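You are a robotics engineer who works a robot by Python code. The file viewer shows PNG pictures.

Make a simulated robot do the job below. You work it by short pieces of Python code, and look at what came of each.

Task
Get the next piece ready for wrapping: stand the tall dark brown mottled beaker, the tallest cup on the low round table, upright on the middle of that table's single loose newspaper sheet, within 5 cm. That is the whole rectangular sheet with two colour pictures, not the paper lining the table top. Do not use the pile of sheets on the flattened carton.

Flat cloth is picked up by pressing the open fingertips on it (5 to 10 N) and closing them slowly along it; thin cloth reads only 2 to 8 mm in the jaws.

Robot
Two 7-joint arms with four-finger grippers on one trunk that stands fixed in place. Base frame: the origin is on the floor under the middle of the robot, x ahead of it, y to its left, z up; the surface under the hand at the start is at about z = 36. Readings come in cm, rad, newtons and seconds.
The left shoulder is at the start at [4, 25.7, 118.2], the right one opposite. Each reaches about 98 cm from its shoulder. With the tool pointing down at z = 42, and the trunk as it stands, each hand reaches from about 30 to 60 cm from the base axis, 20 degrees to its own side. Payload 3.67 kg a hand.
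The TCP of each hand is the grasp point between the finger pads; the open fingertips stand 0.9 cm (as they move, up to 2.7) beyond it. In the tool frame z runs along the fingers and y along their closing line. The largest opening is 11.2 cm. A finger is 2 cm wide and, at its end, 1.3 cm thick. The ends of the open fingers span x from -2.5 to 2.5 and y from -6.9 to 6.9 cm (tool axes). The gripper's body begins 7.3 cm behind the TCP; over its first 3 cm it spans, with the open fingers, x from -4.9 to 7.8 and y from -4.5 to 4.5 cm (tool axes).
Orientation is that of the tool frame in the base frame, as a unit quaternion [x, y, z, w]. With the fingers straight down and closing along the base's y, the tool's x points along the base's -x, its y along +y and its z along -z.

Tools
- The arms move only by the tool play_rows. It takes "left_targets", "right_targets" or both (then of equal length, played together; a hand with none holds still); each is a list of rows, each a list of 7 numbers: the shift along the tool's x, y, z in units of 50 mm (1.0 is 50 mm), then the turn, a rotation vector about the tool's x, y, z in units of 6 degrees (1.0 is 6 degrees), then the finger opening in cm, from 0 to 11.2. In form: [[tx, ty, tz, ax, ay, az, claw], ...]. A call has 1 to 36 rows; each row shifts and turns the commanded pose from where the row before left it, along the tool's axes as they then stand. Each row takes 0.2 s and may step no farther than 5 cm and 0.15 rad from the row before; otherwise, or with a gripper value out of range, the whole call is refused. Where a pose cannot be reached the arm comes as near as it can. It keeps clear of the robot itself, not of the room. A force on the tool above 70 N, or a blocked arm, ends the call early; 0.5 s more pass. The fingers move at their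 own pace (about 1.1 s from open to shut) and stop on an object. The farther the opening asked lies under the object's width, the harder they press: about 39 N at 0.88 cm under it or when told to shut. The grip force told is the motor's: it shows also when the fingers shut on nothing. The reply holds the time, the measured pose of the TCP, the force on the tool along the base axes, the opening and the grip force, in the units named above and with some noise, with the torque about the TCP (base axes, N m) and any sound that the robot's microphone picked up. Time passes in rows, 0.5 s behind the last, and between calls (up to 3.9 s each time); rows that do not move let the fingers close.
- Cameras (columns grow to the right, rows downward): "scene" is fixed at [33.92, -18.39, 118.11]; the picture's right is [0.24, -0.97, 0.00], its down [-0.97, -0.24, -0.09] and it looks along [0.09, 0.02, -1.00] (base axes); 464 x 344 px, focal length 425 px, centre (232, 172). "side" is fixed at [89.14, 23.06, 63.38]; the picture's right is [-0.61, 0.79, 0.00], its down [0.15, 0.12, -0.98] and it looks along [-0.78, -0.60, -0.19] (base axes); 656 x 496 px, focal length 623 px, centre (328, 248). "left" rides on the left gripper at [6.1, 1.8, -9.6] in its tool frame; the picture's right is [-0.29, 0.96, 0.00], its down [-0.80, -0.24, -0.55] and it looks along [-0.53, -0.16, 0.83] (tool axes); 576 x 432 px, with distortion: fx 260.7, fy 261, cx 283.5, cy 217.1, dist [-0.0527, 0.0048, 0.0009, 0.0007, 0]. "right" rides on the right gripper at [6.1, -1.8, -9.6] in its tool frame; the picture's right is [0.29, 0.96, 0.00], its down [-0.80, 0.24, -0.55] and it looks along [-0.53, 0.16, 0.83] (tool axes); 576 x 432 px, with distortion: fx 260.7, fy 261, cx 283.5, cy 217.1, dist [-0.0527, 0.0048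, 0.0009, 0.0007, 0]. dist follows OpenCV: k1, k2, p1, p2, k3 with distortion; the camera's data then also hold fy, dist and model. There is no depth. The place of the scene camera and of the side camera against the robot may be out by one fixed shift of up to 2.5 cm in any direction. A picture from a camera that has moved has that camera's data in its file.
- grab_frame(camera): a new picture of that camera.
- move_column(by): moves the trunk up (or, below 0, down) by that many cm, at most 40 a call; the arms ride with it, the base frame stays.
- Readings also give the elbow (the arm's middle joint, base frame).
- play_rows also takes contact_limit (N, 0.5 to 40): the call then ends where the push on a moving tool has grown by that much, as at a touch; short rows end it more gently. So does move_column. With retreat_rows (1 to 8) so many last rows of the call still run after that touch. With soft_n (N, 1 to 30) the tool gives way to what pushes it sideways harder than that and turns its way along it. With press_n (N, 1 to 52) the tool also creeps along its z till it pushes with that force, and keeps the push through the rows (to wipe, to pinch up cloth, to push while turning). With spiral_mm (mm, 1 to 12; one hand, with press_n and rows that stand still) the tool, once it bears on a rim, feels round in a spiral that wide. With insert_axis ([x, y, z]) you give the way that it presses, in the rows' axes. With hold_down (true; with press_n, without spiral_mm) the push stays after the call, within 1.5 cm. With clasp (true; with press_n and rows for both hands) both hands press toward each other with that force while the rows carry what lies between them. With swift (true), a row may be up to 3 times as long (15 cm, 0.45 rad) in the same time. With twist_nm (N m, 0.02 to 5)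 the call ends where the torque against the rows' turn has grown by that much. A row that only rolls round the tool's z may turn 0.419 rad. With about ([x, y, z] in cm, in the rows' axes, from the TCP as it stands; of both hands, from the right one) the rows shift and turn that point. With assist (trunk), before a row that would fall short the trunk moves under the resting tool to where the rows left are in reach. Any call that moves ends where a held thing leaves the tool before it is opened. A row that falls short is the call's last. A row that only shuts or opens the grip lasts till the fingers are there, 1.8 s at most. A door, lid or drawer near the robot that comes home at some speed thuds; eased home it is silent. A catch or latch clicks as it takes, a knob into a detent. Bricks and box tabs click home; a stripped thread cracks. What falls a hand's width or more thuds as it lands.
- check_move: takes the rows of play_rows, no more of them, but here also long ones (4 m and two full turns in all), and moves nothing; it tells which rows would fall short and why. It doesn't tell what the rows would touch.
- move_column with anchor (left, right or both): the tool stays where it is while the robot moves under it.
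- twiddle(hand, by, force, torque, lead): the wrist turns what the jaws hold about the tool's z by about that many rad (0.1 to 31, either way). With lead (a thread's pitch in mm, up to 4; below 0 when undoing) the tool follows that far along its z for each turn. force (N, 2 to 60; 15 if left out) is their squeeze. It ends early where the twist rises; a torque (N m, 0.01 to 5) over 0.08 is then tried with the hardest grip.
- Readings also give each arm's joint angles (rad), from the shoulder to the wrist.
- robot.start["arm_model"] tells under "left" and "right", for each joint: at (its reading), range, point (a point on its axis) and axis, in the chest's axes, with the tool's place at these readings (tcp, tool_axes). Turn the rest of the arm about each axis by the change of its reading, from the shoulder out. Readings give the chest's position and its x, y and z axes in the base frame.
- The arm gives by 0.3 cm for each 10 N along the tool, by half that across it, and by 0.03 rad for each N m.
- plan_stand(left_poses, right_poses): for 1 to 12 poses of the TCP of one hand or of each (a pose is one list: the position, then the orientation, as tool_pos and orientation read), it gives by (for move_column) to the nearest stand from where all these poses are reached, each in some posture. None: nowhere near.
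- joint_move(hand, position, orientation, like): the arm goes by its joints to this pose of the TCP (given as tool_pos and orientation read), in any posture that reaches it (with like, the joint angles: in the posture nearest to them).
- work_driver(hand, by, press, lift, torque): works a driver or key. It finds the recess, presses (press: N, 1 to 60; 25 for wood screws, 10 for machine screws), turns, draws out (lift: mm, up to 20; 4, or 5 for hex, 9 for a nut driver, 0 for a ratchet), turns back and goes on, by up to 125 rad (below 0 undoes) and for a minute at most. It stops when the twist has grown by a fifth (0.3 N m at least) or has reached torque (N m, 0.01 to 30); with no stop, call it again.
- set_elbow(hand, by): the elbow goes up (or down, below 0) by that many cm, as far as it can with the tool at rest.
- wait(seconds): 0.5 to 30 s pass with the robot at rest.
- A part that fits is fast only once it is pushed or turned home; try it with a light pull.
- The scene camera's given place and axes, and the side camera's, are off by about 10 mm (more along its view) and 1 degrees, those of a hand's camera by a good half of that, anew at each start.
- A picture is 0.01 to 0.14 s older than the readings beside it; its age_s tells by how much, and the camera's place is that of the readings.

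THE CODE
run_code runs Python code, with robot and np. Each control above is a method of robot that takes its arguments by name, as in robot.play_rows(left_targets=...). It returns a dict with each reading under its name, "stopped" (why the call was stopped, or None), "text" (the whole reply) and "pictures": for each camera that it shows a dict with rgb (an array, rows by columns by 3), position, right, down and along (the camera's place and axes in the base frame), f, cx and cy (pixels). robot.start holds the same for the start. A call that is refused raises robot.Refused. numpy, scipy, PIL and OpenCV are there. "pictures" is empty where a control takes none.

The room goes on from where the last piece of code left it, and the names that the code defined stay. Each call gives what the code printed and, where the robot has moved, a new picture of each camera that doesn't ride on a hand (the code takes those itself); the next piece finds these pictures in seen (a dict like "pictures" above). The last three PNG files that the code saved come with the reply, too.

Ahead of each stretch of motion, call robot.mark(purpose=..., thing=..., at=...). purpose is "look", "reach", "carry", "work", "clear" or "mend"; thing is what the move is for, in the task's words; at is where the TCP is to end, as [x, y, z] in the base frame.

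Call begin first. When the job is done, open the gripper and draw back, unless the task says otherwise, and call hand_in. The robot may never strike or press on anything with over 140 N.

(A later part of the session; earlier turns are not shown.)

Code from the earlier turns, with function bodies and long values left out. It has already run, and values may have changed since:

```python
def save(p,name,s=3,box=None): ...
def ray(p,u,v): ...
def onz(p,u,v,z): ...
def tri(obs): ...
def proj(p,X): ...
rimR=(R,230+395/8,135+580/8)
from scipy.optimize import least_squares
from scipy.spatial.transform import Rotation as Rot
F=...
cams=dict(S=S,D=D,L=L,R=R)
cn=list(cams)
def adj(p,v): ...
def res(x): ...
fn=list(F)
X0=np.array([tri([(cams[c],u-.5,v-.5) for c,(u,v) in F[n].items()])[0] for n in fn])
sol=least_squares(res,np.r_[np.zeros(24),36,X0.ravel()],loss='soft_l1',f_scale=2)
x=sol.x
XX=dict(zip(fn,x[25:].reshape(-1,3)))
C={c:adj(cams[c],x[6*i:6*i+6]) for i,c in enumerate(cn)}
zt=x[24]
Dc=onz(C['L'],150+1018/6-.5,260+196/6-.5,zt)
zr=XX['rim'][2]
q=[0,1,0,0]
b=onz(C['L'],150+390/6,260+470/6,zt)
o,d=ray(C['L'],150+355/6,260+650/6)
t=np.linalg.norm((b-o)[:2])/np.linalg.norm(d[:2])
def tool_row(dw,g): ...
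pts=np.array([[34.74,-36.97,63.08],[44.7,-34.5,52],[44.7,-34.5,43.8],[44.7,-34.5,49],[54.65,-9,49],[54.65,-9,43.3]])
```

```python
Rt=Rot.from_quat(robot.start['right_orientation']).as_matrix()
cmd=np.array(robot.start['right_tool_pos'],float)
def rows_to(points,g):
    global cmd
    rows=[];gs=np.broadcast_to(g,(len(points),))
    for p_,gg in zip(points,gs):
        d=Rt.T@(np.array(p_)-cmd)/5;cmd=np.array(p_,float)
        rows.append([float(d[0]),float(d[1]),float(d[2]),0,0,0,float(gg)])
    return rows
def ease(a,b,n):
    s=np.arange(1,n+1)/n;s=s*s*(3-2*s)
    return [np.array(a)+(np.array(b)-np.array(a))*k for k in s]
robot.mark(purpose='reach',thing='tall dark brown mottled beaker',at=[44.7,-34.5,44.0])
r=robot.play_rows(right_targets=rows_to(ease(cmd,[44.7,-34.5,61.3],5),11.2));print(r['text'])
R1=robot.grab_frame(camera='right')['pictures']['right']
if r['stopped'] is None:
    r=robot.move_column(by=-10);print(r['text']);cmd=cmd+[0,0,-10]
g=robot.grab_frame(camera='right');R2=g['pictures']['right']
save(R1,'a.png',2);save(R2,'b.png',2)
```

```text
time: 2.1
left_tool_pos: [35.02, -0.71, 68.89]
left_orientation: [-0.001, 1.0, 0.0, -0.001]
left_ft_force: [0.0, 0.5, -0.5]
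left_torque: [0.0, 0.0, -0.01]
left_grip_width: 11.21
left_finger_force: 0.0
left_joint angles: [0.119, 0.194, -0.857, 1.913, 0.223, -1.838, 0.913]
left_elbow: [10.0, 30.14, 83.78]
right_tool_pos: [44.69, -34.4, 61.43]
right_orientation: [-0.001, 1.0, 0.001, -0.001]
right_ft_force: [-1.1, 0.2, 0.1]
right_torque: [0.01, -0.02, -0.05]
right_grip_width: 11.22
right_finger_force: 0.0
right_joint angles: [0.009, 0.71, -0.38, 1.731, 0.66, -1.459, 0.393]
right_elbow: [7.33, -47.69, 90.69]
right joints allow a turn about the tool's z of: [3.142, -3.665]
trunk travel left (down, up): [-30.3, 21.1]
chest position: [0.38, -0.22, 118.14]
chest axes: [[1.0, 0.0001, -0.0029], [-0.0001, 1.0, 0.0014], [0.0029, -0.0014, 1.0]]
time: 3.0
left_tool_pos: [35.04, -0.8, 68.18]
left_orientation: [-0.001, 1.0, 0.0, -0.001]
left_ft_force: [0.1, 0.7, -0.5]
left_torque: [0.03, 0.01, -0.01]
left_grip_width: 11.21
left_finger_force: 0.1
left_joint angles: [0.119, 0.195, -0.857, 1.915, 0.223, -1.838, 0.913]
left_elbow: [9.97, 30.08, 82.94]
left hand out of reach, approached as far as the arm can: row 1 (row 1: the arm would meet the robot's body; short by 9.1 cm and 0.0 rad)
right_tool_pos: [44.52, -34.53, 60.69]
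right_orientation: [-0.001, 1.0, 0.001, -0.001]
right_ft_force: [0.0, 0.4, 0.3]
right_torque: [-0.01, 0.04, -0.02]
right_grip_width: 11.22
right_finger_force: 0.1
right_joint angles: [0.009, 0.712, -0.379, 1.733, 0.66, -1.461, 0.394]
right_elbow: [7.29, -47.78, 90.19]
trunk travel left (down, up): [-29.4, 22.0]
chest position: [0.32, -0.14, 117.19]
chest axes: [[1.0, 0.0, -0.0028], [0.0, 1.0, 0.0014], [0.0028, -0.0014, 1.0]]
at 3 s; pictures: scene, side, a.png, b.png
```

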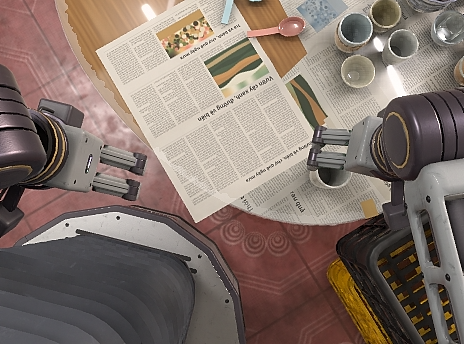

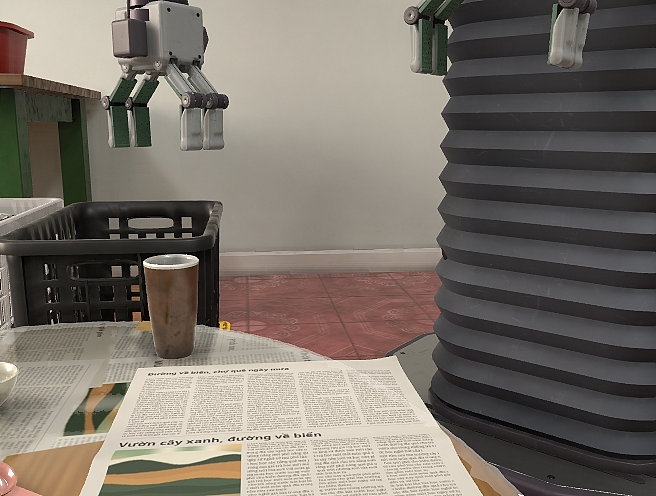

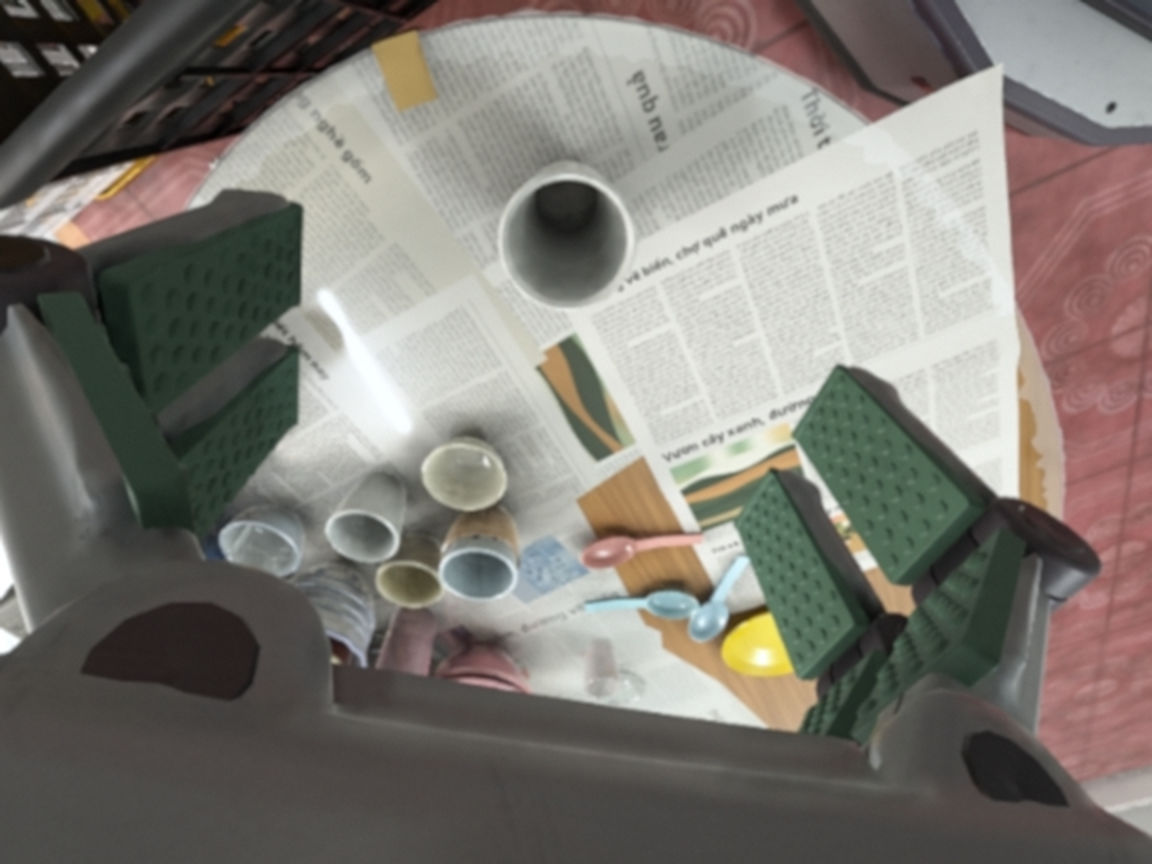

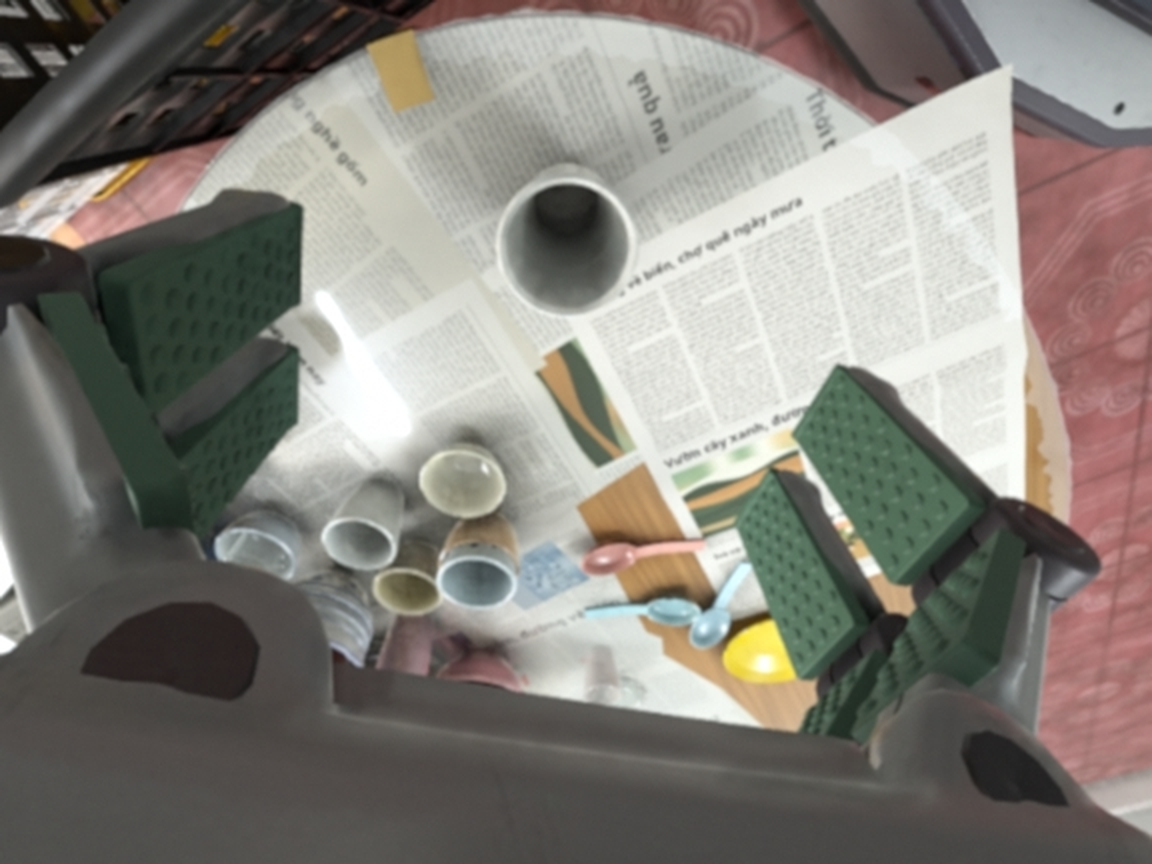

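```python
g=robot.grab_frame(camera='right');R2=g['pictures']['right'];print(g['text'])
cur=np.array([44.55,-34.5,60.6])
for end in [[54.65,-9,44],[54.65,-9,42.5],[54.65,-9,41],[54.65,-9,39],[54.0,-9.4,41]]:
    pp=np.array([cur,[44.7,-34.5,52],[44.7,-34.5,44.2],[44.7,-34.5,49],[end[0],end[1],49],end])
    print(end,robot.check_move(right_targets=[tool_row(d,11.2) for d in np.diff(pp,axis=0)])['text'])
vR=x[18:24]
R1c,R2c=adj(R1,vR),adj(R2,vR)
print(tri([(C['R'],rimR[1]-.5,rimR[2]-.5),(R1c,566.5/2-.5,239/2-.5)]),onz(R1c,566.5/2-.5,239/2-.5,46.7),onz(R1,566.5/2-.5,239/2-.5,46.7))
print('w1',tri([(C['R'],F['w1']['R'][0]-.5,F['w1']['R'][1]-.5),(R1c,578/2-.5,498/2-.5)]))
print('t1',tri([(C['R'],F['t1']['R'][0]-.5,F['t1']['R'][1]-.5),(R1c,438/2-.5,98/2-.5)]))
print('A',tri([(C['R'],F['A']['R'][0]-.5,F['A']['R'][1]-.5),(R1c,1002/2-.5,64/2-.5)]))
# finger tip check of hand camera
tp=np.array(r['right_tool_pos'])
for dx in(-2.5,2.5):
  for dy in (-5.6,5.6): print(dx,dy,(proj(R2,tp+[dx,dy,-0.9])+.5)*2,(proj(R2c,tp+[dx,dy,-0.9])+.5)*2)
print('side tcp',proj(C['D'],tp+[0,0,-0.9]))
save(seen['side'],'a.png',4,(80,60,260,380))
```

```text
taken
[54.65, -9, 44] every row is in reach
[54.65, -9, 42.5] every row is in reach
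[54.65, -9, 41] right hand would fall short: row 5 (row 5: the arm is stretched; short by 0.6 cm and 0.0 rad; the last pose is in reach with the trunk moved by -10.0 cm; with assist the robot looks for a place from which the rows are in reach)
[54.65, -9, 39] right hand would fall short: row 5 (row 5: the arm is stretched; short by 2.6 cm and 0.0 rad; the last pose is in reach with the trunk moved by -15.0 cm; with assist the robot looks for a place from which the rows are in reach)
[54.0, -9.4, 41] every row is in reach
(array([ 44.15, -34.61,  47.57]), [0.04, 0.04]) [ 44.35 -34.59  46.7 ] [ 43.94 -34.73  46.7 ]
w1 (array([ 66.54, -26.88,  37.51]), [0.0, 0.0])
t1 (array([ 41.17, -43.18,  36.46]), [0.02, 0.02])
A (array([ 29.78, -13.17,  36.61]), [0.0, 0.0])
-2.5 -5.6 [328.59 232.11] [329.4  214.91]
-2.5 5.6 [830.95 378.82] [828.98 364.19]
2.5 -5.6 [318.39 435.91] [318.82 420.58]
2.5 5.6 [732.63 532.  ] [730.79 518.26]
side tcp [166.42 147.77]
at 3 s; pictures: scene, side, a.png
```

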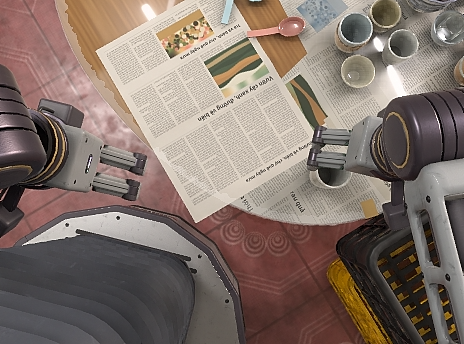

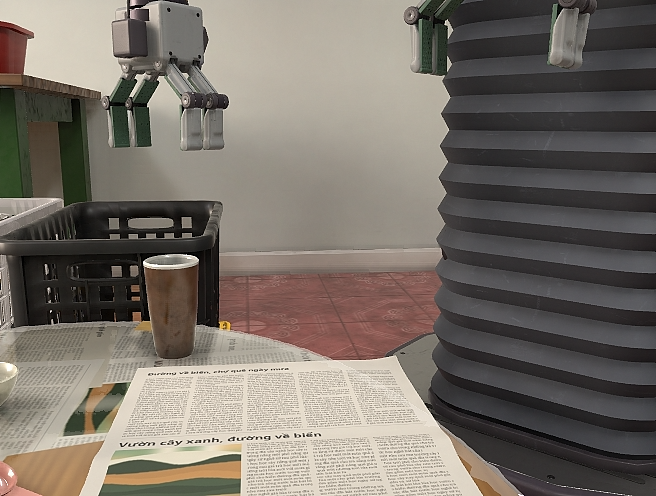

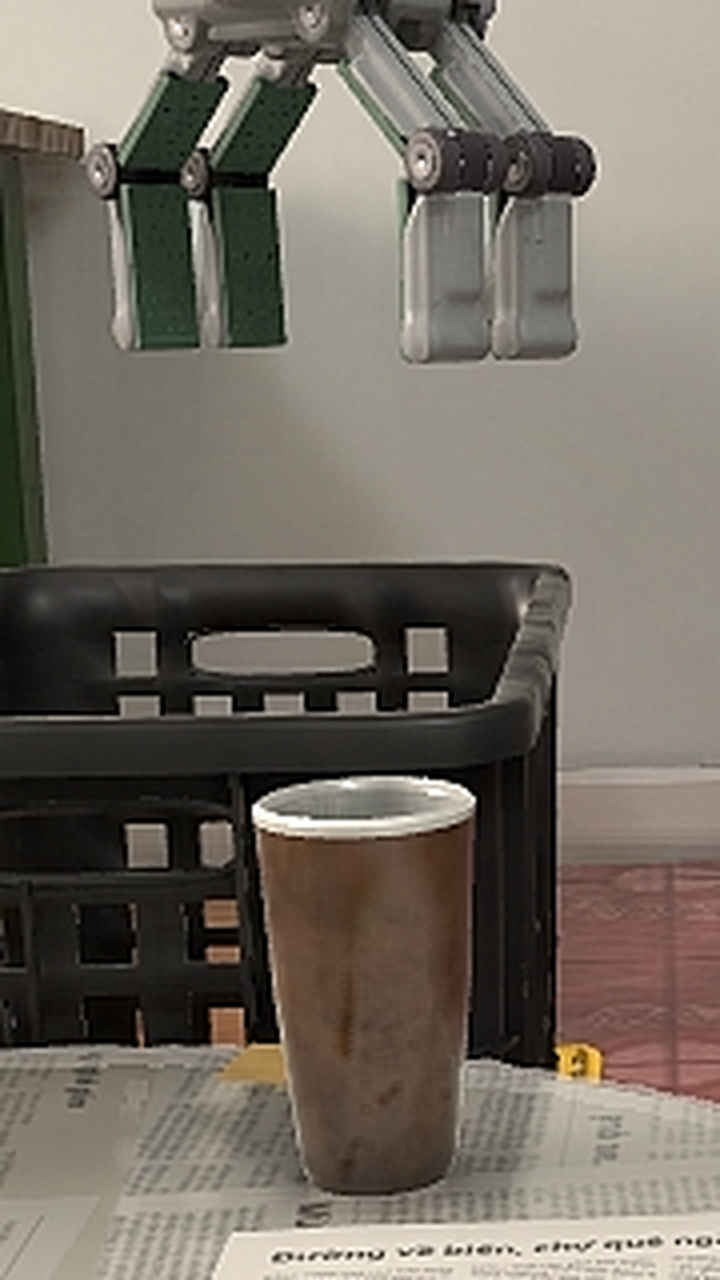

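```python
cmd=np.array(r['right_tool_pos'],float)
robot.mark(purpose='reach',thing='tall dark brown mottled beaker',at=[44.45,-34.55,44.5])
r=robot.play_rows(right_targets=rows_to(ease(cmd,[44.45,-34.55,50.5],5),11.2));print(r['text'])
R3=robot.grab_frame(camera='right')['pictures']['right']
D3=robot.grab_frame(camera='side')['pictures']['side']
save(R3,'a.png',2);save(D3,'b.png',4,(80,120,260,380))
```

```text
time: 5.1
left_tool_pos: [35.04, -0.79, 68.14]
left_orientation: [-0.001, 1.0, 0.0, -0.001]
left_ft_force: [0.2, 0.2, 0.4]
left_torque: [-0.02, 0.01, 0.01]
left_grip_width: 11.21
left_finger_force: 0.0
left_joint angles: [0.119, 0.195, -0.857, 1.913, 0.223, -1.838, 0.913]
left_elbow: [9.97, 30.08, 82.94]
right_tool_pos: [44.55, -34.42, 50.48]
right_orientation: [-0.001, 1.0, 0.001, -0.001]
right_ft_force: [-0.1, -0.4, 1.5]
right_torque: [0.0, -0.01, -0.01]
right_grip_width: 11.22
right_finger_force: 0.1
right_joint angles: [0.054, 0.595, -0.461, 1.443, 0.583, -1.26, 0.314]
right_elbow: [8.39, -44.21, 87.77]
right joints allow a turn about the tool's z of: [3.142, -3.665]
trunk travel left (down, up): [-29.4, 22.0]
chest position: [0.34, -0.13, 117.19]
chest axes: [[1.0, 0.0, -0.003], [0.0, 1.0, 0.0013], [0.003, -0.0013, 1.0]]
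at 5 s; pictures: scene, side, a.png, b.png
```

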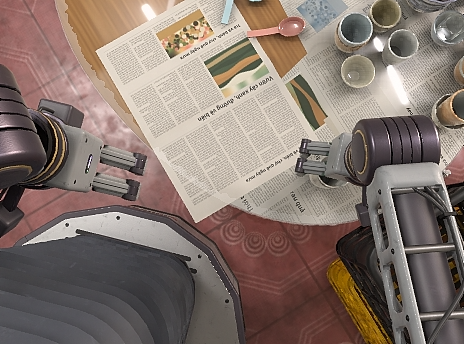

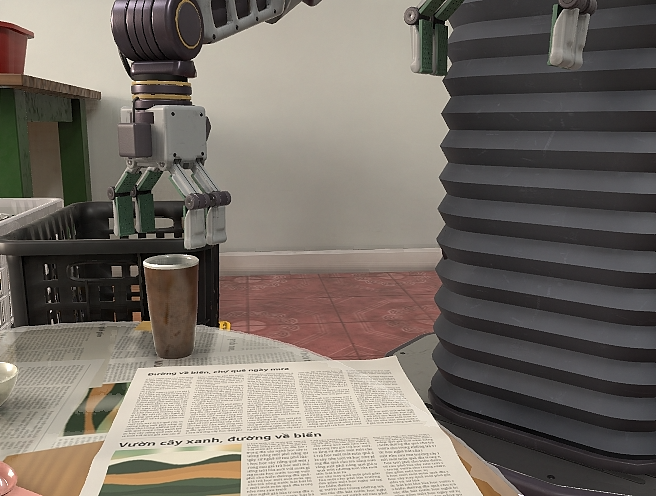

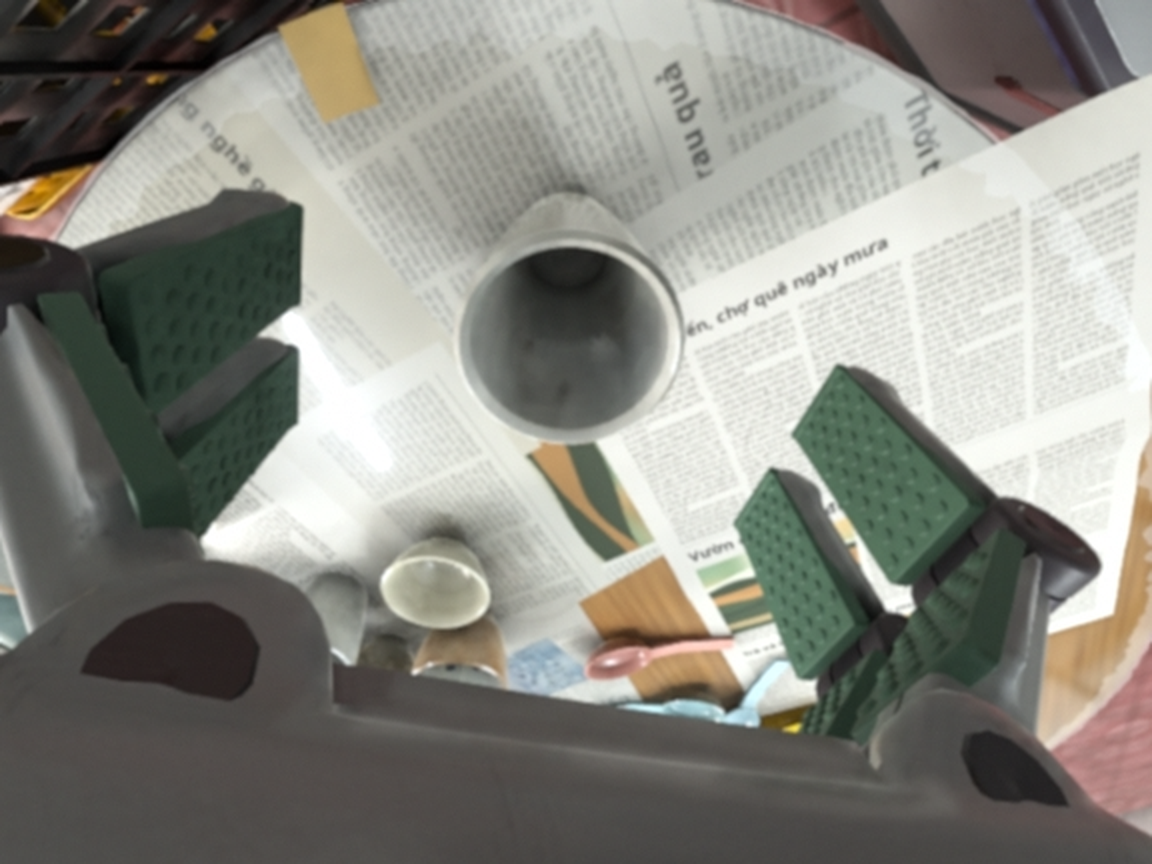

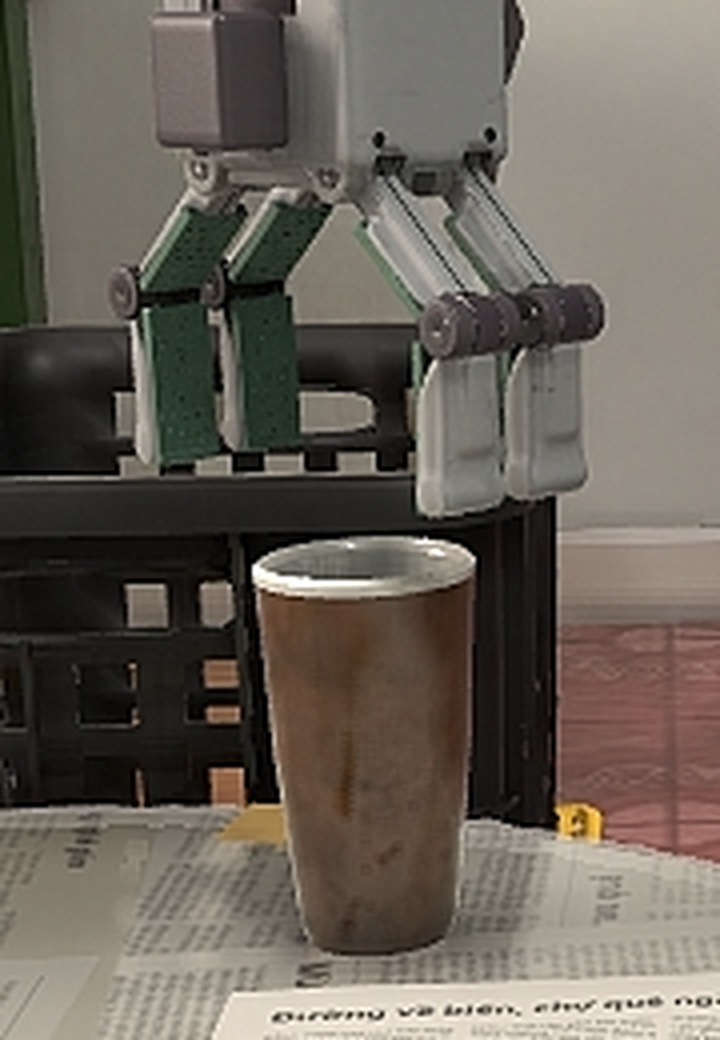

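```python
tp=np.array(r['right_tool_pos'])
R3c=adj(R3,vR)
rim3=[(455,338),(685,332),(570,231),(570,444),(489,262),(652,260),(487,411),(652,410)]
def circ(Pts):
    A=np.c_[2*Pts[:,:2],np.ones(len(Pts))];s=np.linalg.lstsq(A,(Pts[:,:2]**2).sum(1),rcond=None)[0]
    return s[:2],2*np.sqrt(s[2]+s[0]**2+s[1]**2)
for cam in (R3,R3c):
    for z in (46.5,47,47.5):
        print(z,circ(np.array([onz(cam,u/2-.5,v/2-.5,z) for u,v in rim3])))
    tips=np.array([onz(cam,u/2-.5,v/2-.5,tp[2]-.9) for u,v in [(302,207),(301,302),(298,349),(298,423),(838,366),(793,433),(772,469),(735,523)]])
    print(tips-tp,(tips-tp).mean(0))
print('side',(proj(C['D'],tp-[0,0,.9])+.5-[80,120])*4,(proj(C['D'],[tp[0],tp[1],46.7])+.5-[80,120])*4)
```

```text
46.5 (array([ 44.49, -34.45]), np.float64(6.49713306453698))
47 (array([ 44.28, -34.52]), np.float64(6.259664750774122))
47.5 (array([ 44.06, -34.59]), np.float64(6.0221964370120595))
[[-2.76 -6.27 -0.9 ]
 [-0.8  -6.23 -0.9 ]
 [ 0.33 -6.27 -0.9 ]
 [ 2.36 -6.23 -0.9 ]
 [-2.76  5.5  -0.9 ]
 [-0.84  5.44 -0.9 ]
 [ 0.3   5.48 -0.9 ]
 [ 2.27  5.42 -0.9 ]] [-0.24 -0.39 -0.9 ]
46.5 (array([ 44.88, -34.32]), np.float64(6.628183421275309))
47 (array([ 44.66, -34.39]), np.float64(6.389429721245601))
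47.5 (array([ 44.44, -34.46]), np.float64(6.150676021216858))
[[-2.43 -6.27 -0.9 ]
 [-0.42 -6.23 -0.9 ]
 [ 0.74 -6.27 -0.9 ]
 [ 2.82 -6.24 -0.9 ]
 [-2.45  5.75 -0.9 ]
 [-0.48  5.7  -0.9 ]
 [ 0.69  5.76 -0.9 ]
 [ 2.72  5.71 -0.9 ]] [ 0.15 -0.26 -0.9 ]
side [365.92 469.52] [370.45 566.51]
at 5 s; pictures: none, as the robot has not moved
```

```python
robot.mark(purpose='reach',thing='tall dark brown mottled beaker',at=[44.6,-34.3,44.9])
tgt=cmd+(np.array([44.6,-34.3,44.9])-tp)
rows=rows_to(ease(cmd,tgt,4),[11.2,10.6,9.8,9.0])+rows_to([tgt]*6,[8.0,7.0,6.2,5.6,5.6,5.6])
r=robot.play_rows(right_targets=rows);print(r['text'])
R4=robot.grab_frame(camera='right')['pictures']['right']
D4=robot.grab_frame(camera='side')['pictures']['side']
save(R4,'a.png',2);save(D4,'b.png',4,(80,120,260,380))
```

```text
time: 8.2
left_tool_pos: [35.04, -0.8, 68.15]
left_orientation: [-0.001, 1.0, 0.0, -0.001]
left_ft_force: [-0.2, 0.5, 0.8]
left_mean force: [-0.11, -0.21, -0.22]
left_torque: [-0.01, 0.0, 0.04]
left_grip_width: 11.21
left_finger_force: 0.1
left_joint angles: [0.119, 0.194, -0.857, 1.913, 0.223, -1.838, 0.913]
left_elbow: [10.1, 30.14, 82.96]
right_tool_pos: [44.67, -34.32, 45.0]
right_orientation: [0.0, 1.0, -0.002, -0.002]
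right_ft_force: [-0.2, -0.9, -1.3]
right_mean force: [-0.04, 0.02, -0.13]
right_torque: [-0.03, -0.03, 0.0]
right_grip_width: 5.67
right_finger_force: 3.6
right_joint angles: [0.105, 0.513, -0.499, 1.241, 0.548, -1.143, 0.264]
right_elbow: [10.15, -41.69, 86.27]
right joints allow a turn about the tool's z of: [3.316, -3.665]
trunk travel left (down, up): [-29.4, 22.0]
chest position: [0.34, -0.13, 117.19]
chest axes: [[1.0, 0.0, -0.003], [0.0, 1.0, 0.0012], [0.003, -0.0012, 1.0]]
at 8 s; pictures: scene, side, a.png, b.png
```

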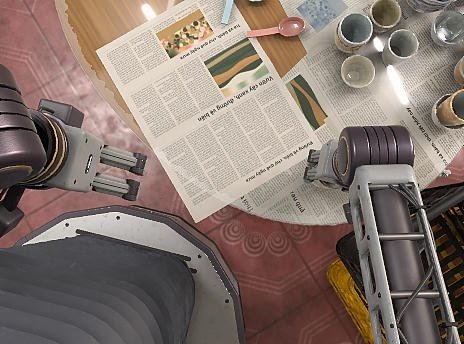

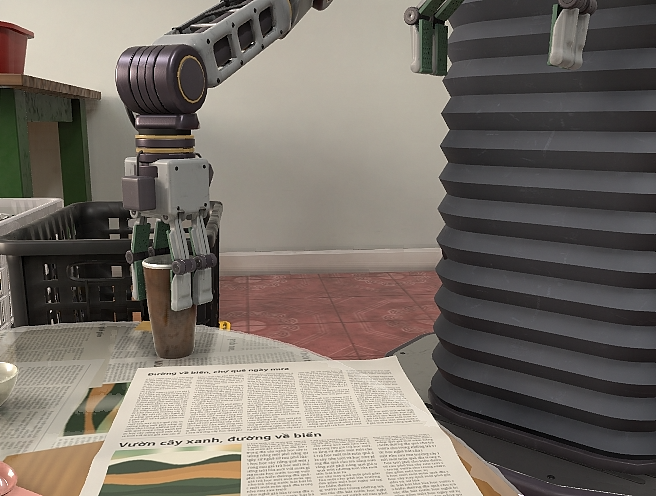

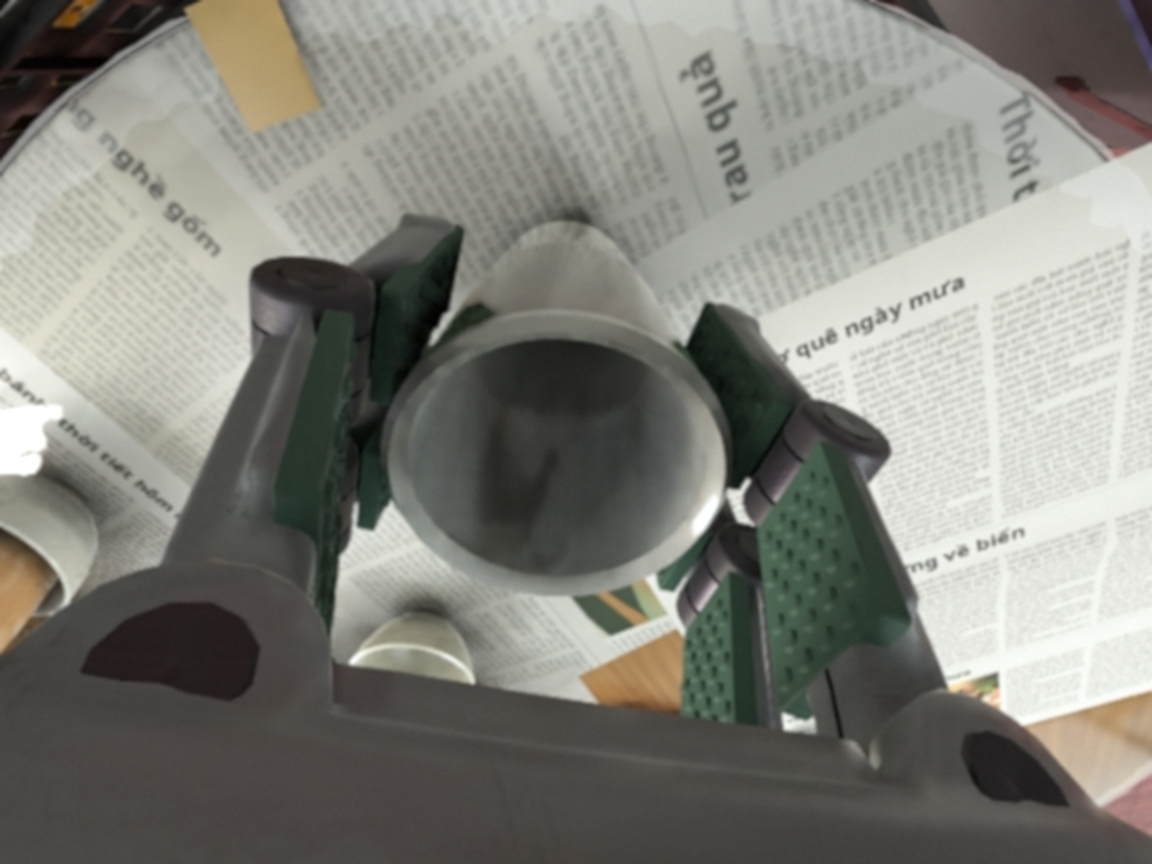

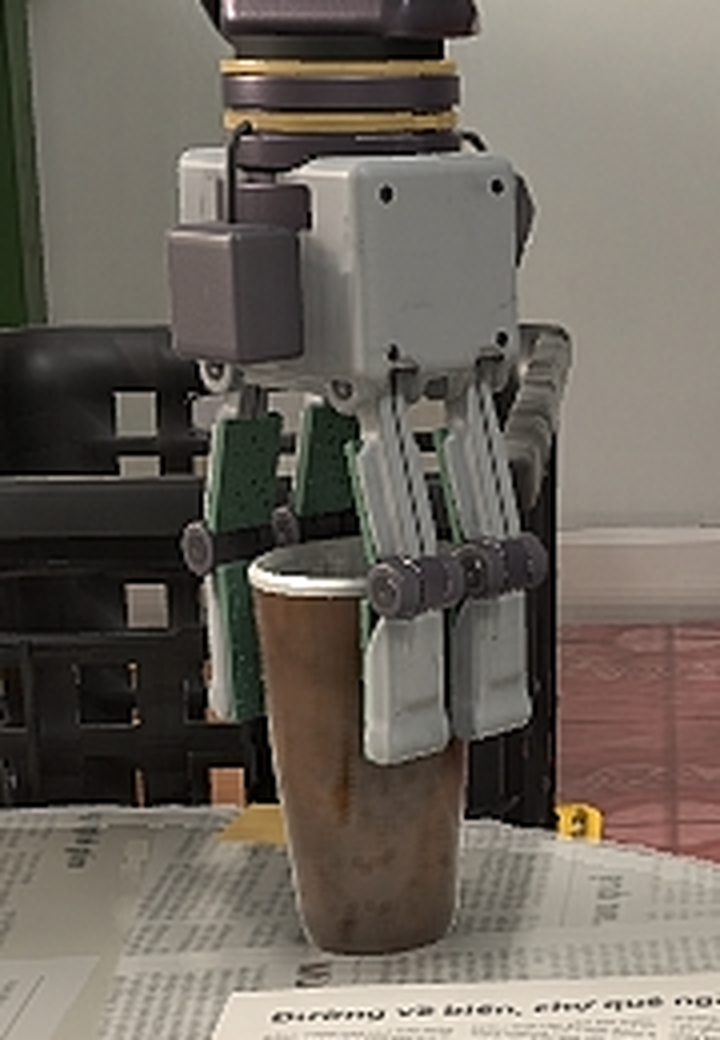

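```python
G=5.0
r=robot.play_rows(right_targets=rows_to([cmd]*2,G));print(r['right_grip_width'],r['right_finger_force'],r['right_tool_pos'],r['right_ft_force'],r['stopped'])
zg=r['right_tool_pos'][2]; off=np.array(r['right_tool_pos'])-cmd
if r['right_finger_force']>12 and r['stopped'] is None:
    robot.mark(purpose='carry',thing='tall dark brown mottled beaker',at=[54.5,-9.0,45.0])
    a=cmd.copy();b=np.array([54.5,-9.0,zg+1.5])-off
    n=16;s=np.arange(1,n+1)/n
    sm=lambda t:(lambda u:u*u*(3-2*u))(np.clip(t,0,1))
    path=[np.r_[a[:2]+(b-a)[:2]*sm((k-0.15)/0.77), a[2]+5*sm(k/0.35)-(a[2]+5-b[2])*sm((k-0.65)/0.35)] for k in s]
    r=robot.play_rows(right_targets=rows_to(path,G));print(r['text'])
R5=robot.grab_frame(camera='right')['pictures']['right']
D5=robot.grab_frame(camera='side')['pictures']['side']
save(R5,'a.png',2);save(D5,'b.png',2)
```

```text
5.69 24.2 [44.64, -34.21, 44.8] [0.4, 0.8, 0.3] None
time: 11.9
left_tool_pos: [35.06, -0.76, 68.14]
left_orientation: [-0.001, 1.0, 0.0, -0.001]
left_ft_force: [-0.3, 0.3, -0.8]
left_torque: [0.0, 0.04, 0.0]
left_grip_width: 11.21
left_finger_force: 0.1
left_joint angles: [0.119, 0.194, -0.859, 1.913, 0.223, -1.838, 0.915]
left_elbow: [10.44, 30.19, 83.13]
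right_tool_pos: [48.61, -24.43, 49.9]
right_orientation: [0.0, 1.0, -0.003, -0.003]
right_ft_force: [-0.1, 0.0, 0.1]
right_torque: [-0.01, 0.07, 0.03]
right_grip_width: 4.94
right_finger_force: 0.1
right_joint angles: [0.194, 0.403, -0.56, 1.326, 0.456, -1.314, 0.403]
right_elbow: [13.08, -38.1, 85.46]
right joints allow a turn about the tool's z of: [2.618, -3.84]
trunk travel left (down, up): [-29.4, 22.0]
chest position: [0.39, 0.01, 117.39]
chest axes: [[1.0, -0.0002, -0.0035], [0.0002, 1.0, 0.0003], [0.0035, -0.0003, 1.0]]
stopped in row 8 (right hand): the held thing left the tool; the commanded pose is now the measured one
at 13 s; pictures: scene, side, a.png, b.png
```

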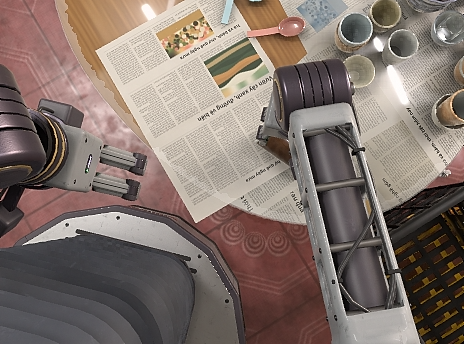

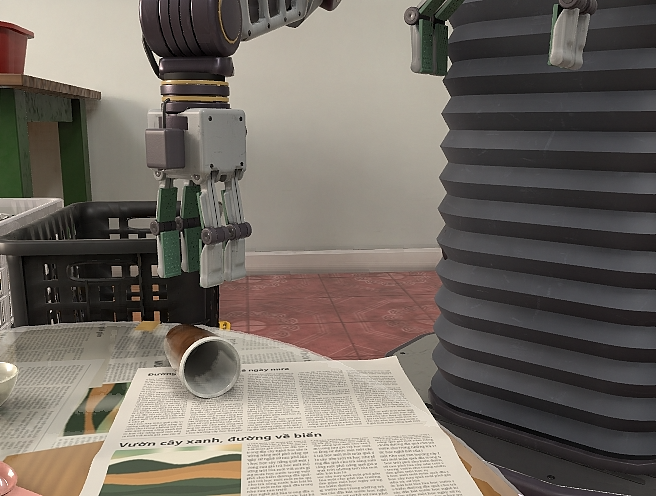

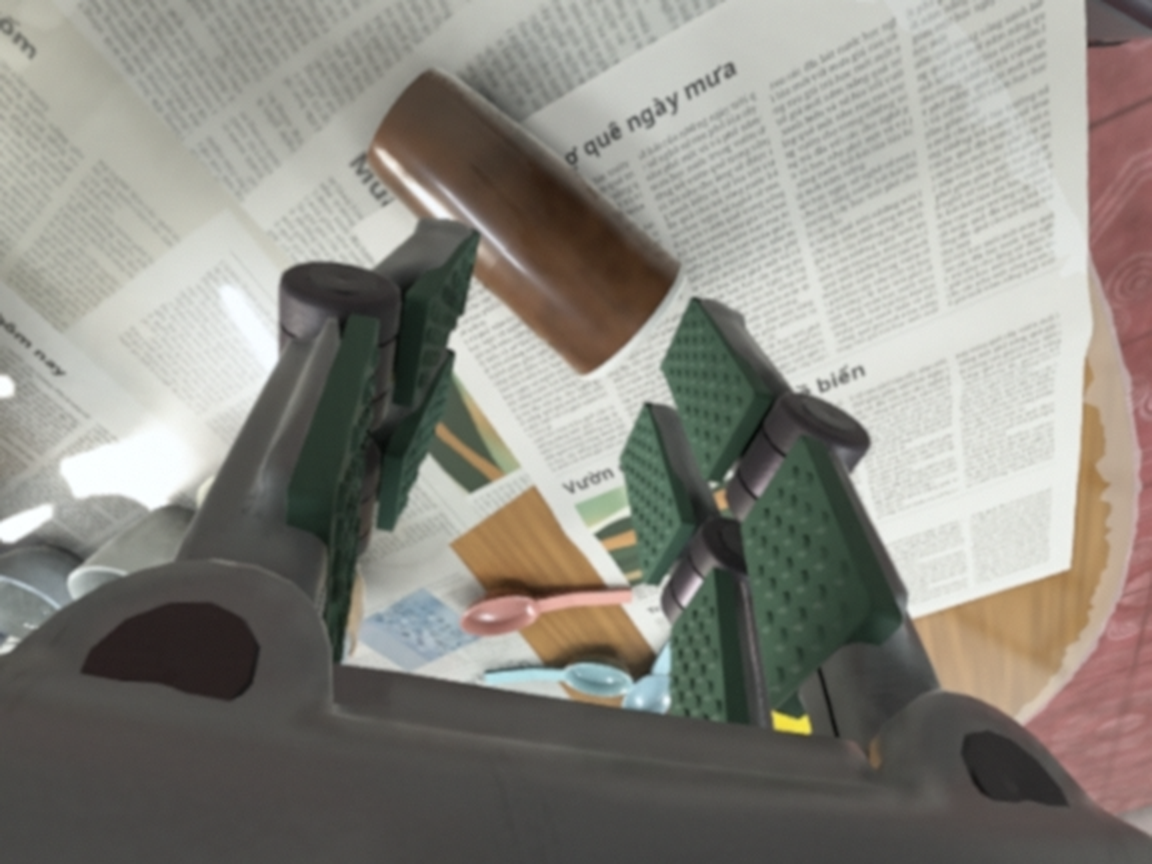

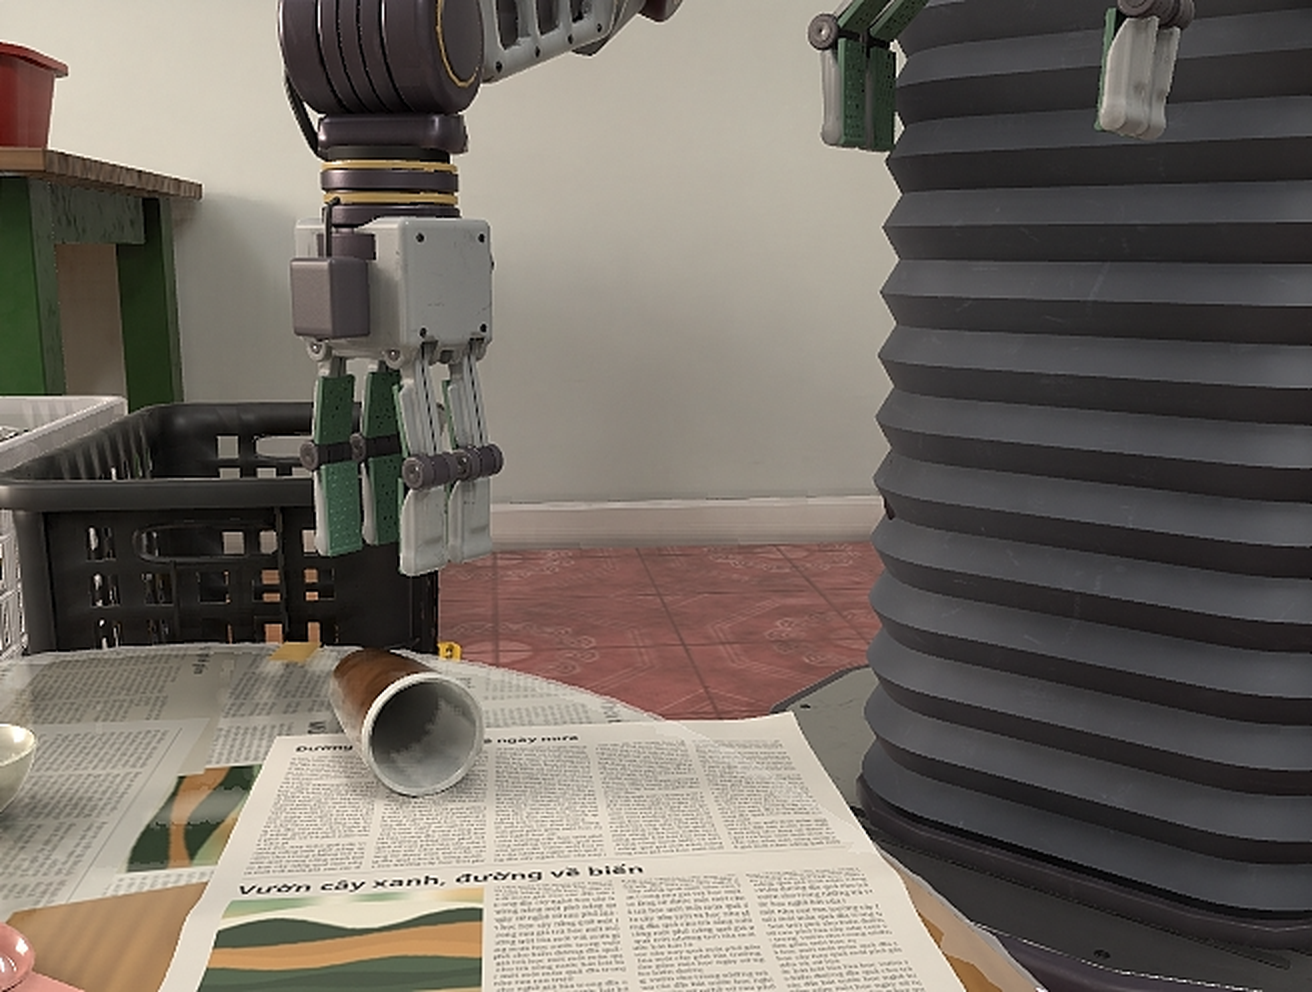

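```python
R6=robot.grab_frame(camera='right')['pictures']['right']
D6=robot.grab_frame(camera='side')['pictures']['side']
L6=robot.grab_frame(camera='left')['pictures']['left']
S6=robot.grab_frame(camera='scene')['pictures']['scene']
save(R6,'a.png',5,(160,15,370,205));save(D6,'b.png',8,(145,305,260,415));save(L6,'c.png',2)
print(np.abs(R6['rgb'].astype(float)-R5['rgb'])[30:190,180:350].mean())
```

```text
16.89781862745098
at 13 s; pictures: a.png, b.png, c.png
```

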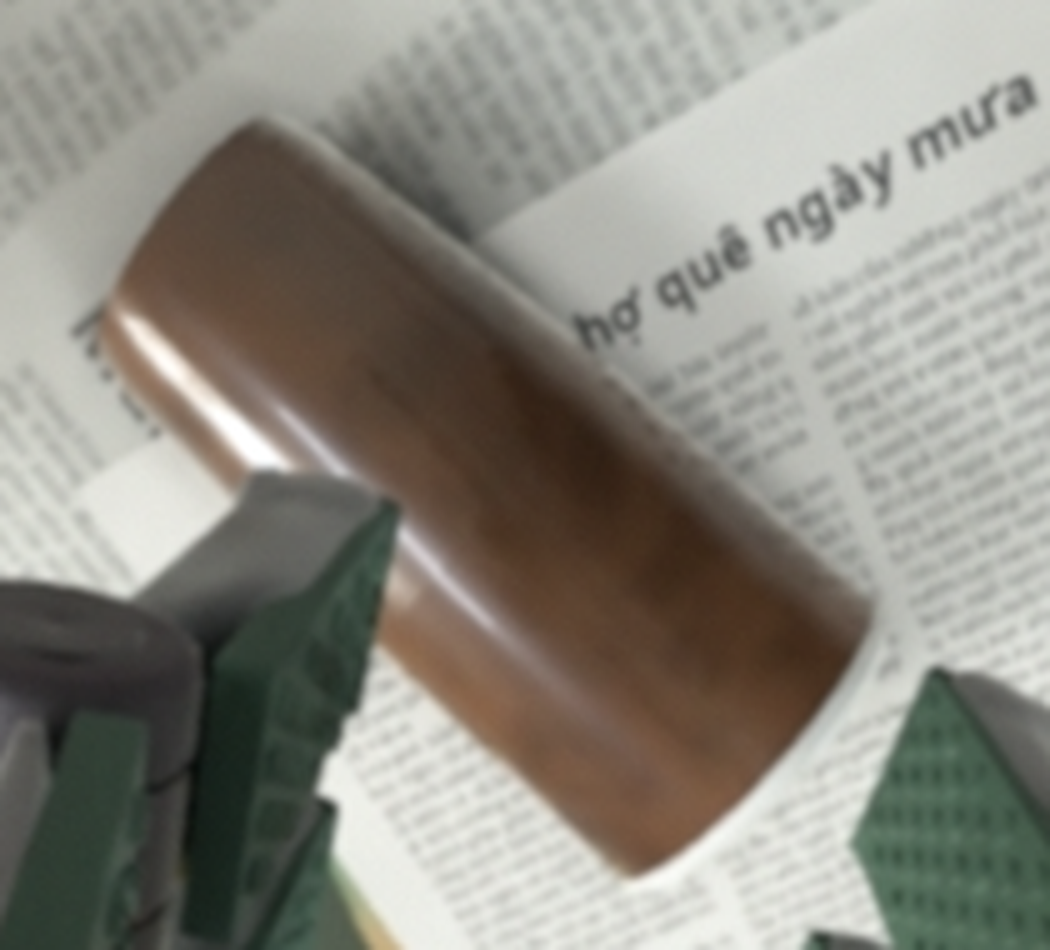

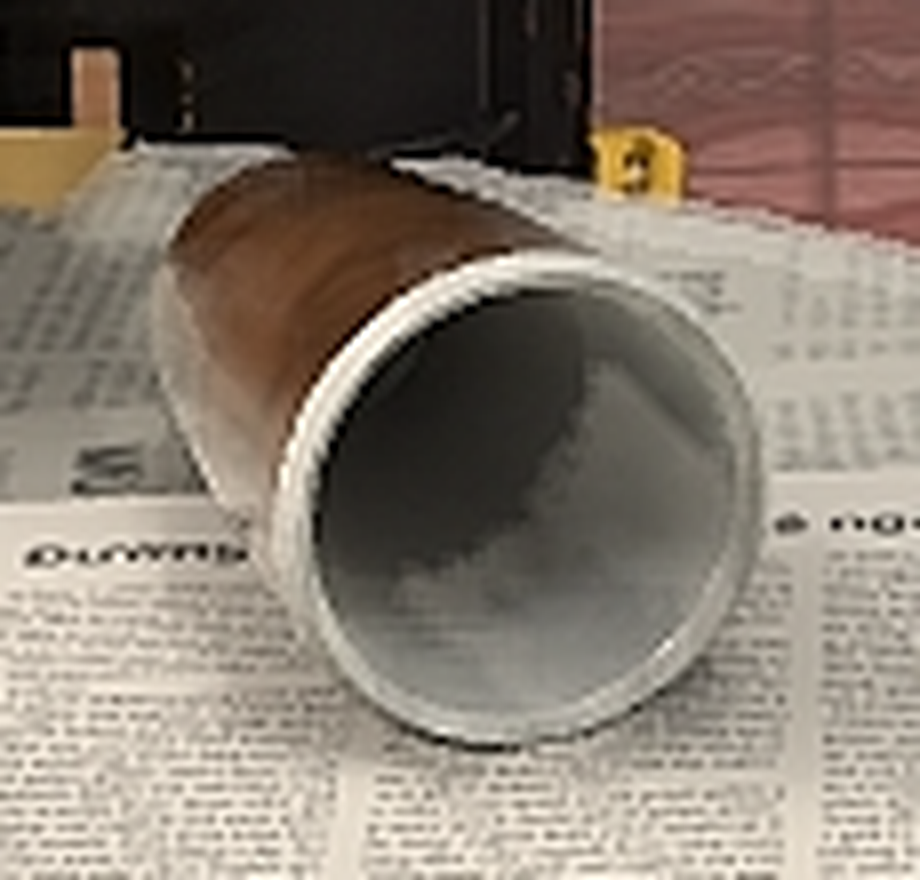

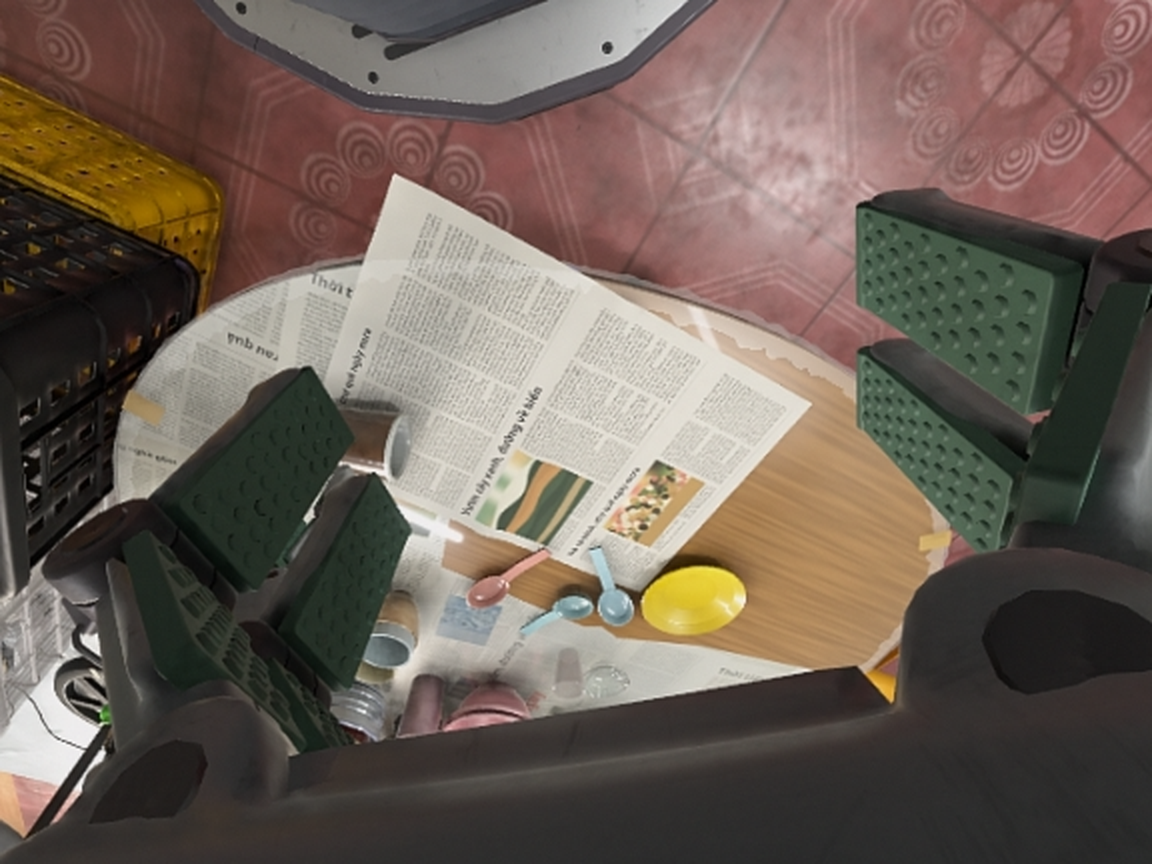

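```python
R6c=adj(R6,vR);L6c=adj(L6,x[12:18])
def rp(u,v): return (160+u/5-.5,15+v/5-.5)
def dp(u,v): return (145+u/8-.5,305+v/8-.5)
for cam in (R6,R6c):
  for zt_ in (35.65,36.0):
    b1,b2=onz(cam,*rp(262,115),zt_+2.3),onz(cam,*rp(97,322),zt_+2.3)
    r1,r2=onz(cam,*rp(885,610),zt_+3.1),onz(cam,*rp(640,892),zt_+3.1)
    bb,rr=(b1+b2)/2,(r1+r2)/2
    print(zt_,bb,rr,np.linalg.norm(b1-b2),np.linalg.norm(r1-r2),np.linalg.norm(rr-bb),np.degrees(np.arctan2(*(rr-bb)[1::-1])))
print('rim',tri([(R6c,*rp(762,751)),(C['D'],*dp(517,499)),(L6c,398/2-.5,448/2-.5)]))
print('rim side only',onz(C['D'],*dp(517,499),38.75))
g=robot.grab_frame(camera='right');save(g['pictures']['right'],'a.png',5,(160,15,370,205))
```

```text
35.65 [ 45.02 -32.4   37.95] [ 50.21 -21.65  38.75] 3.885769548651271 6.456402334072063 11.96689035904786 64.20132596869358
36.0 [ 44.98 -32.3   38.3 ] [ 50.08 -21.73  39.1 ] 3.823297369412502 6.3486416847194125 11.770769822372738 64.21576581582458
35.65 [ 45.4  -32.35  37.95] [ 50.64 -21.47  38.75] 3.9271199111647905 6.5508971818551265 12.101582162897072 64.28732757869291
36.0 [ 45.36 -32.25  38.3 ] [ 50.51 -21.55  39.1 ] 3.864559961645681 6.442596394547954 11.905008105705413 64.30185214218393
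rim (array([ 50.44, -21.6 ,  38.72]), [0.19, 0.16, 0.16])
rim side only [ 50.67 -21.57  38.75]
at 13 s; pictures: a.png
```

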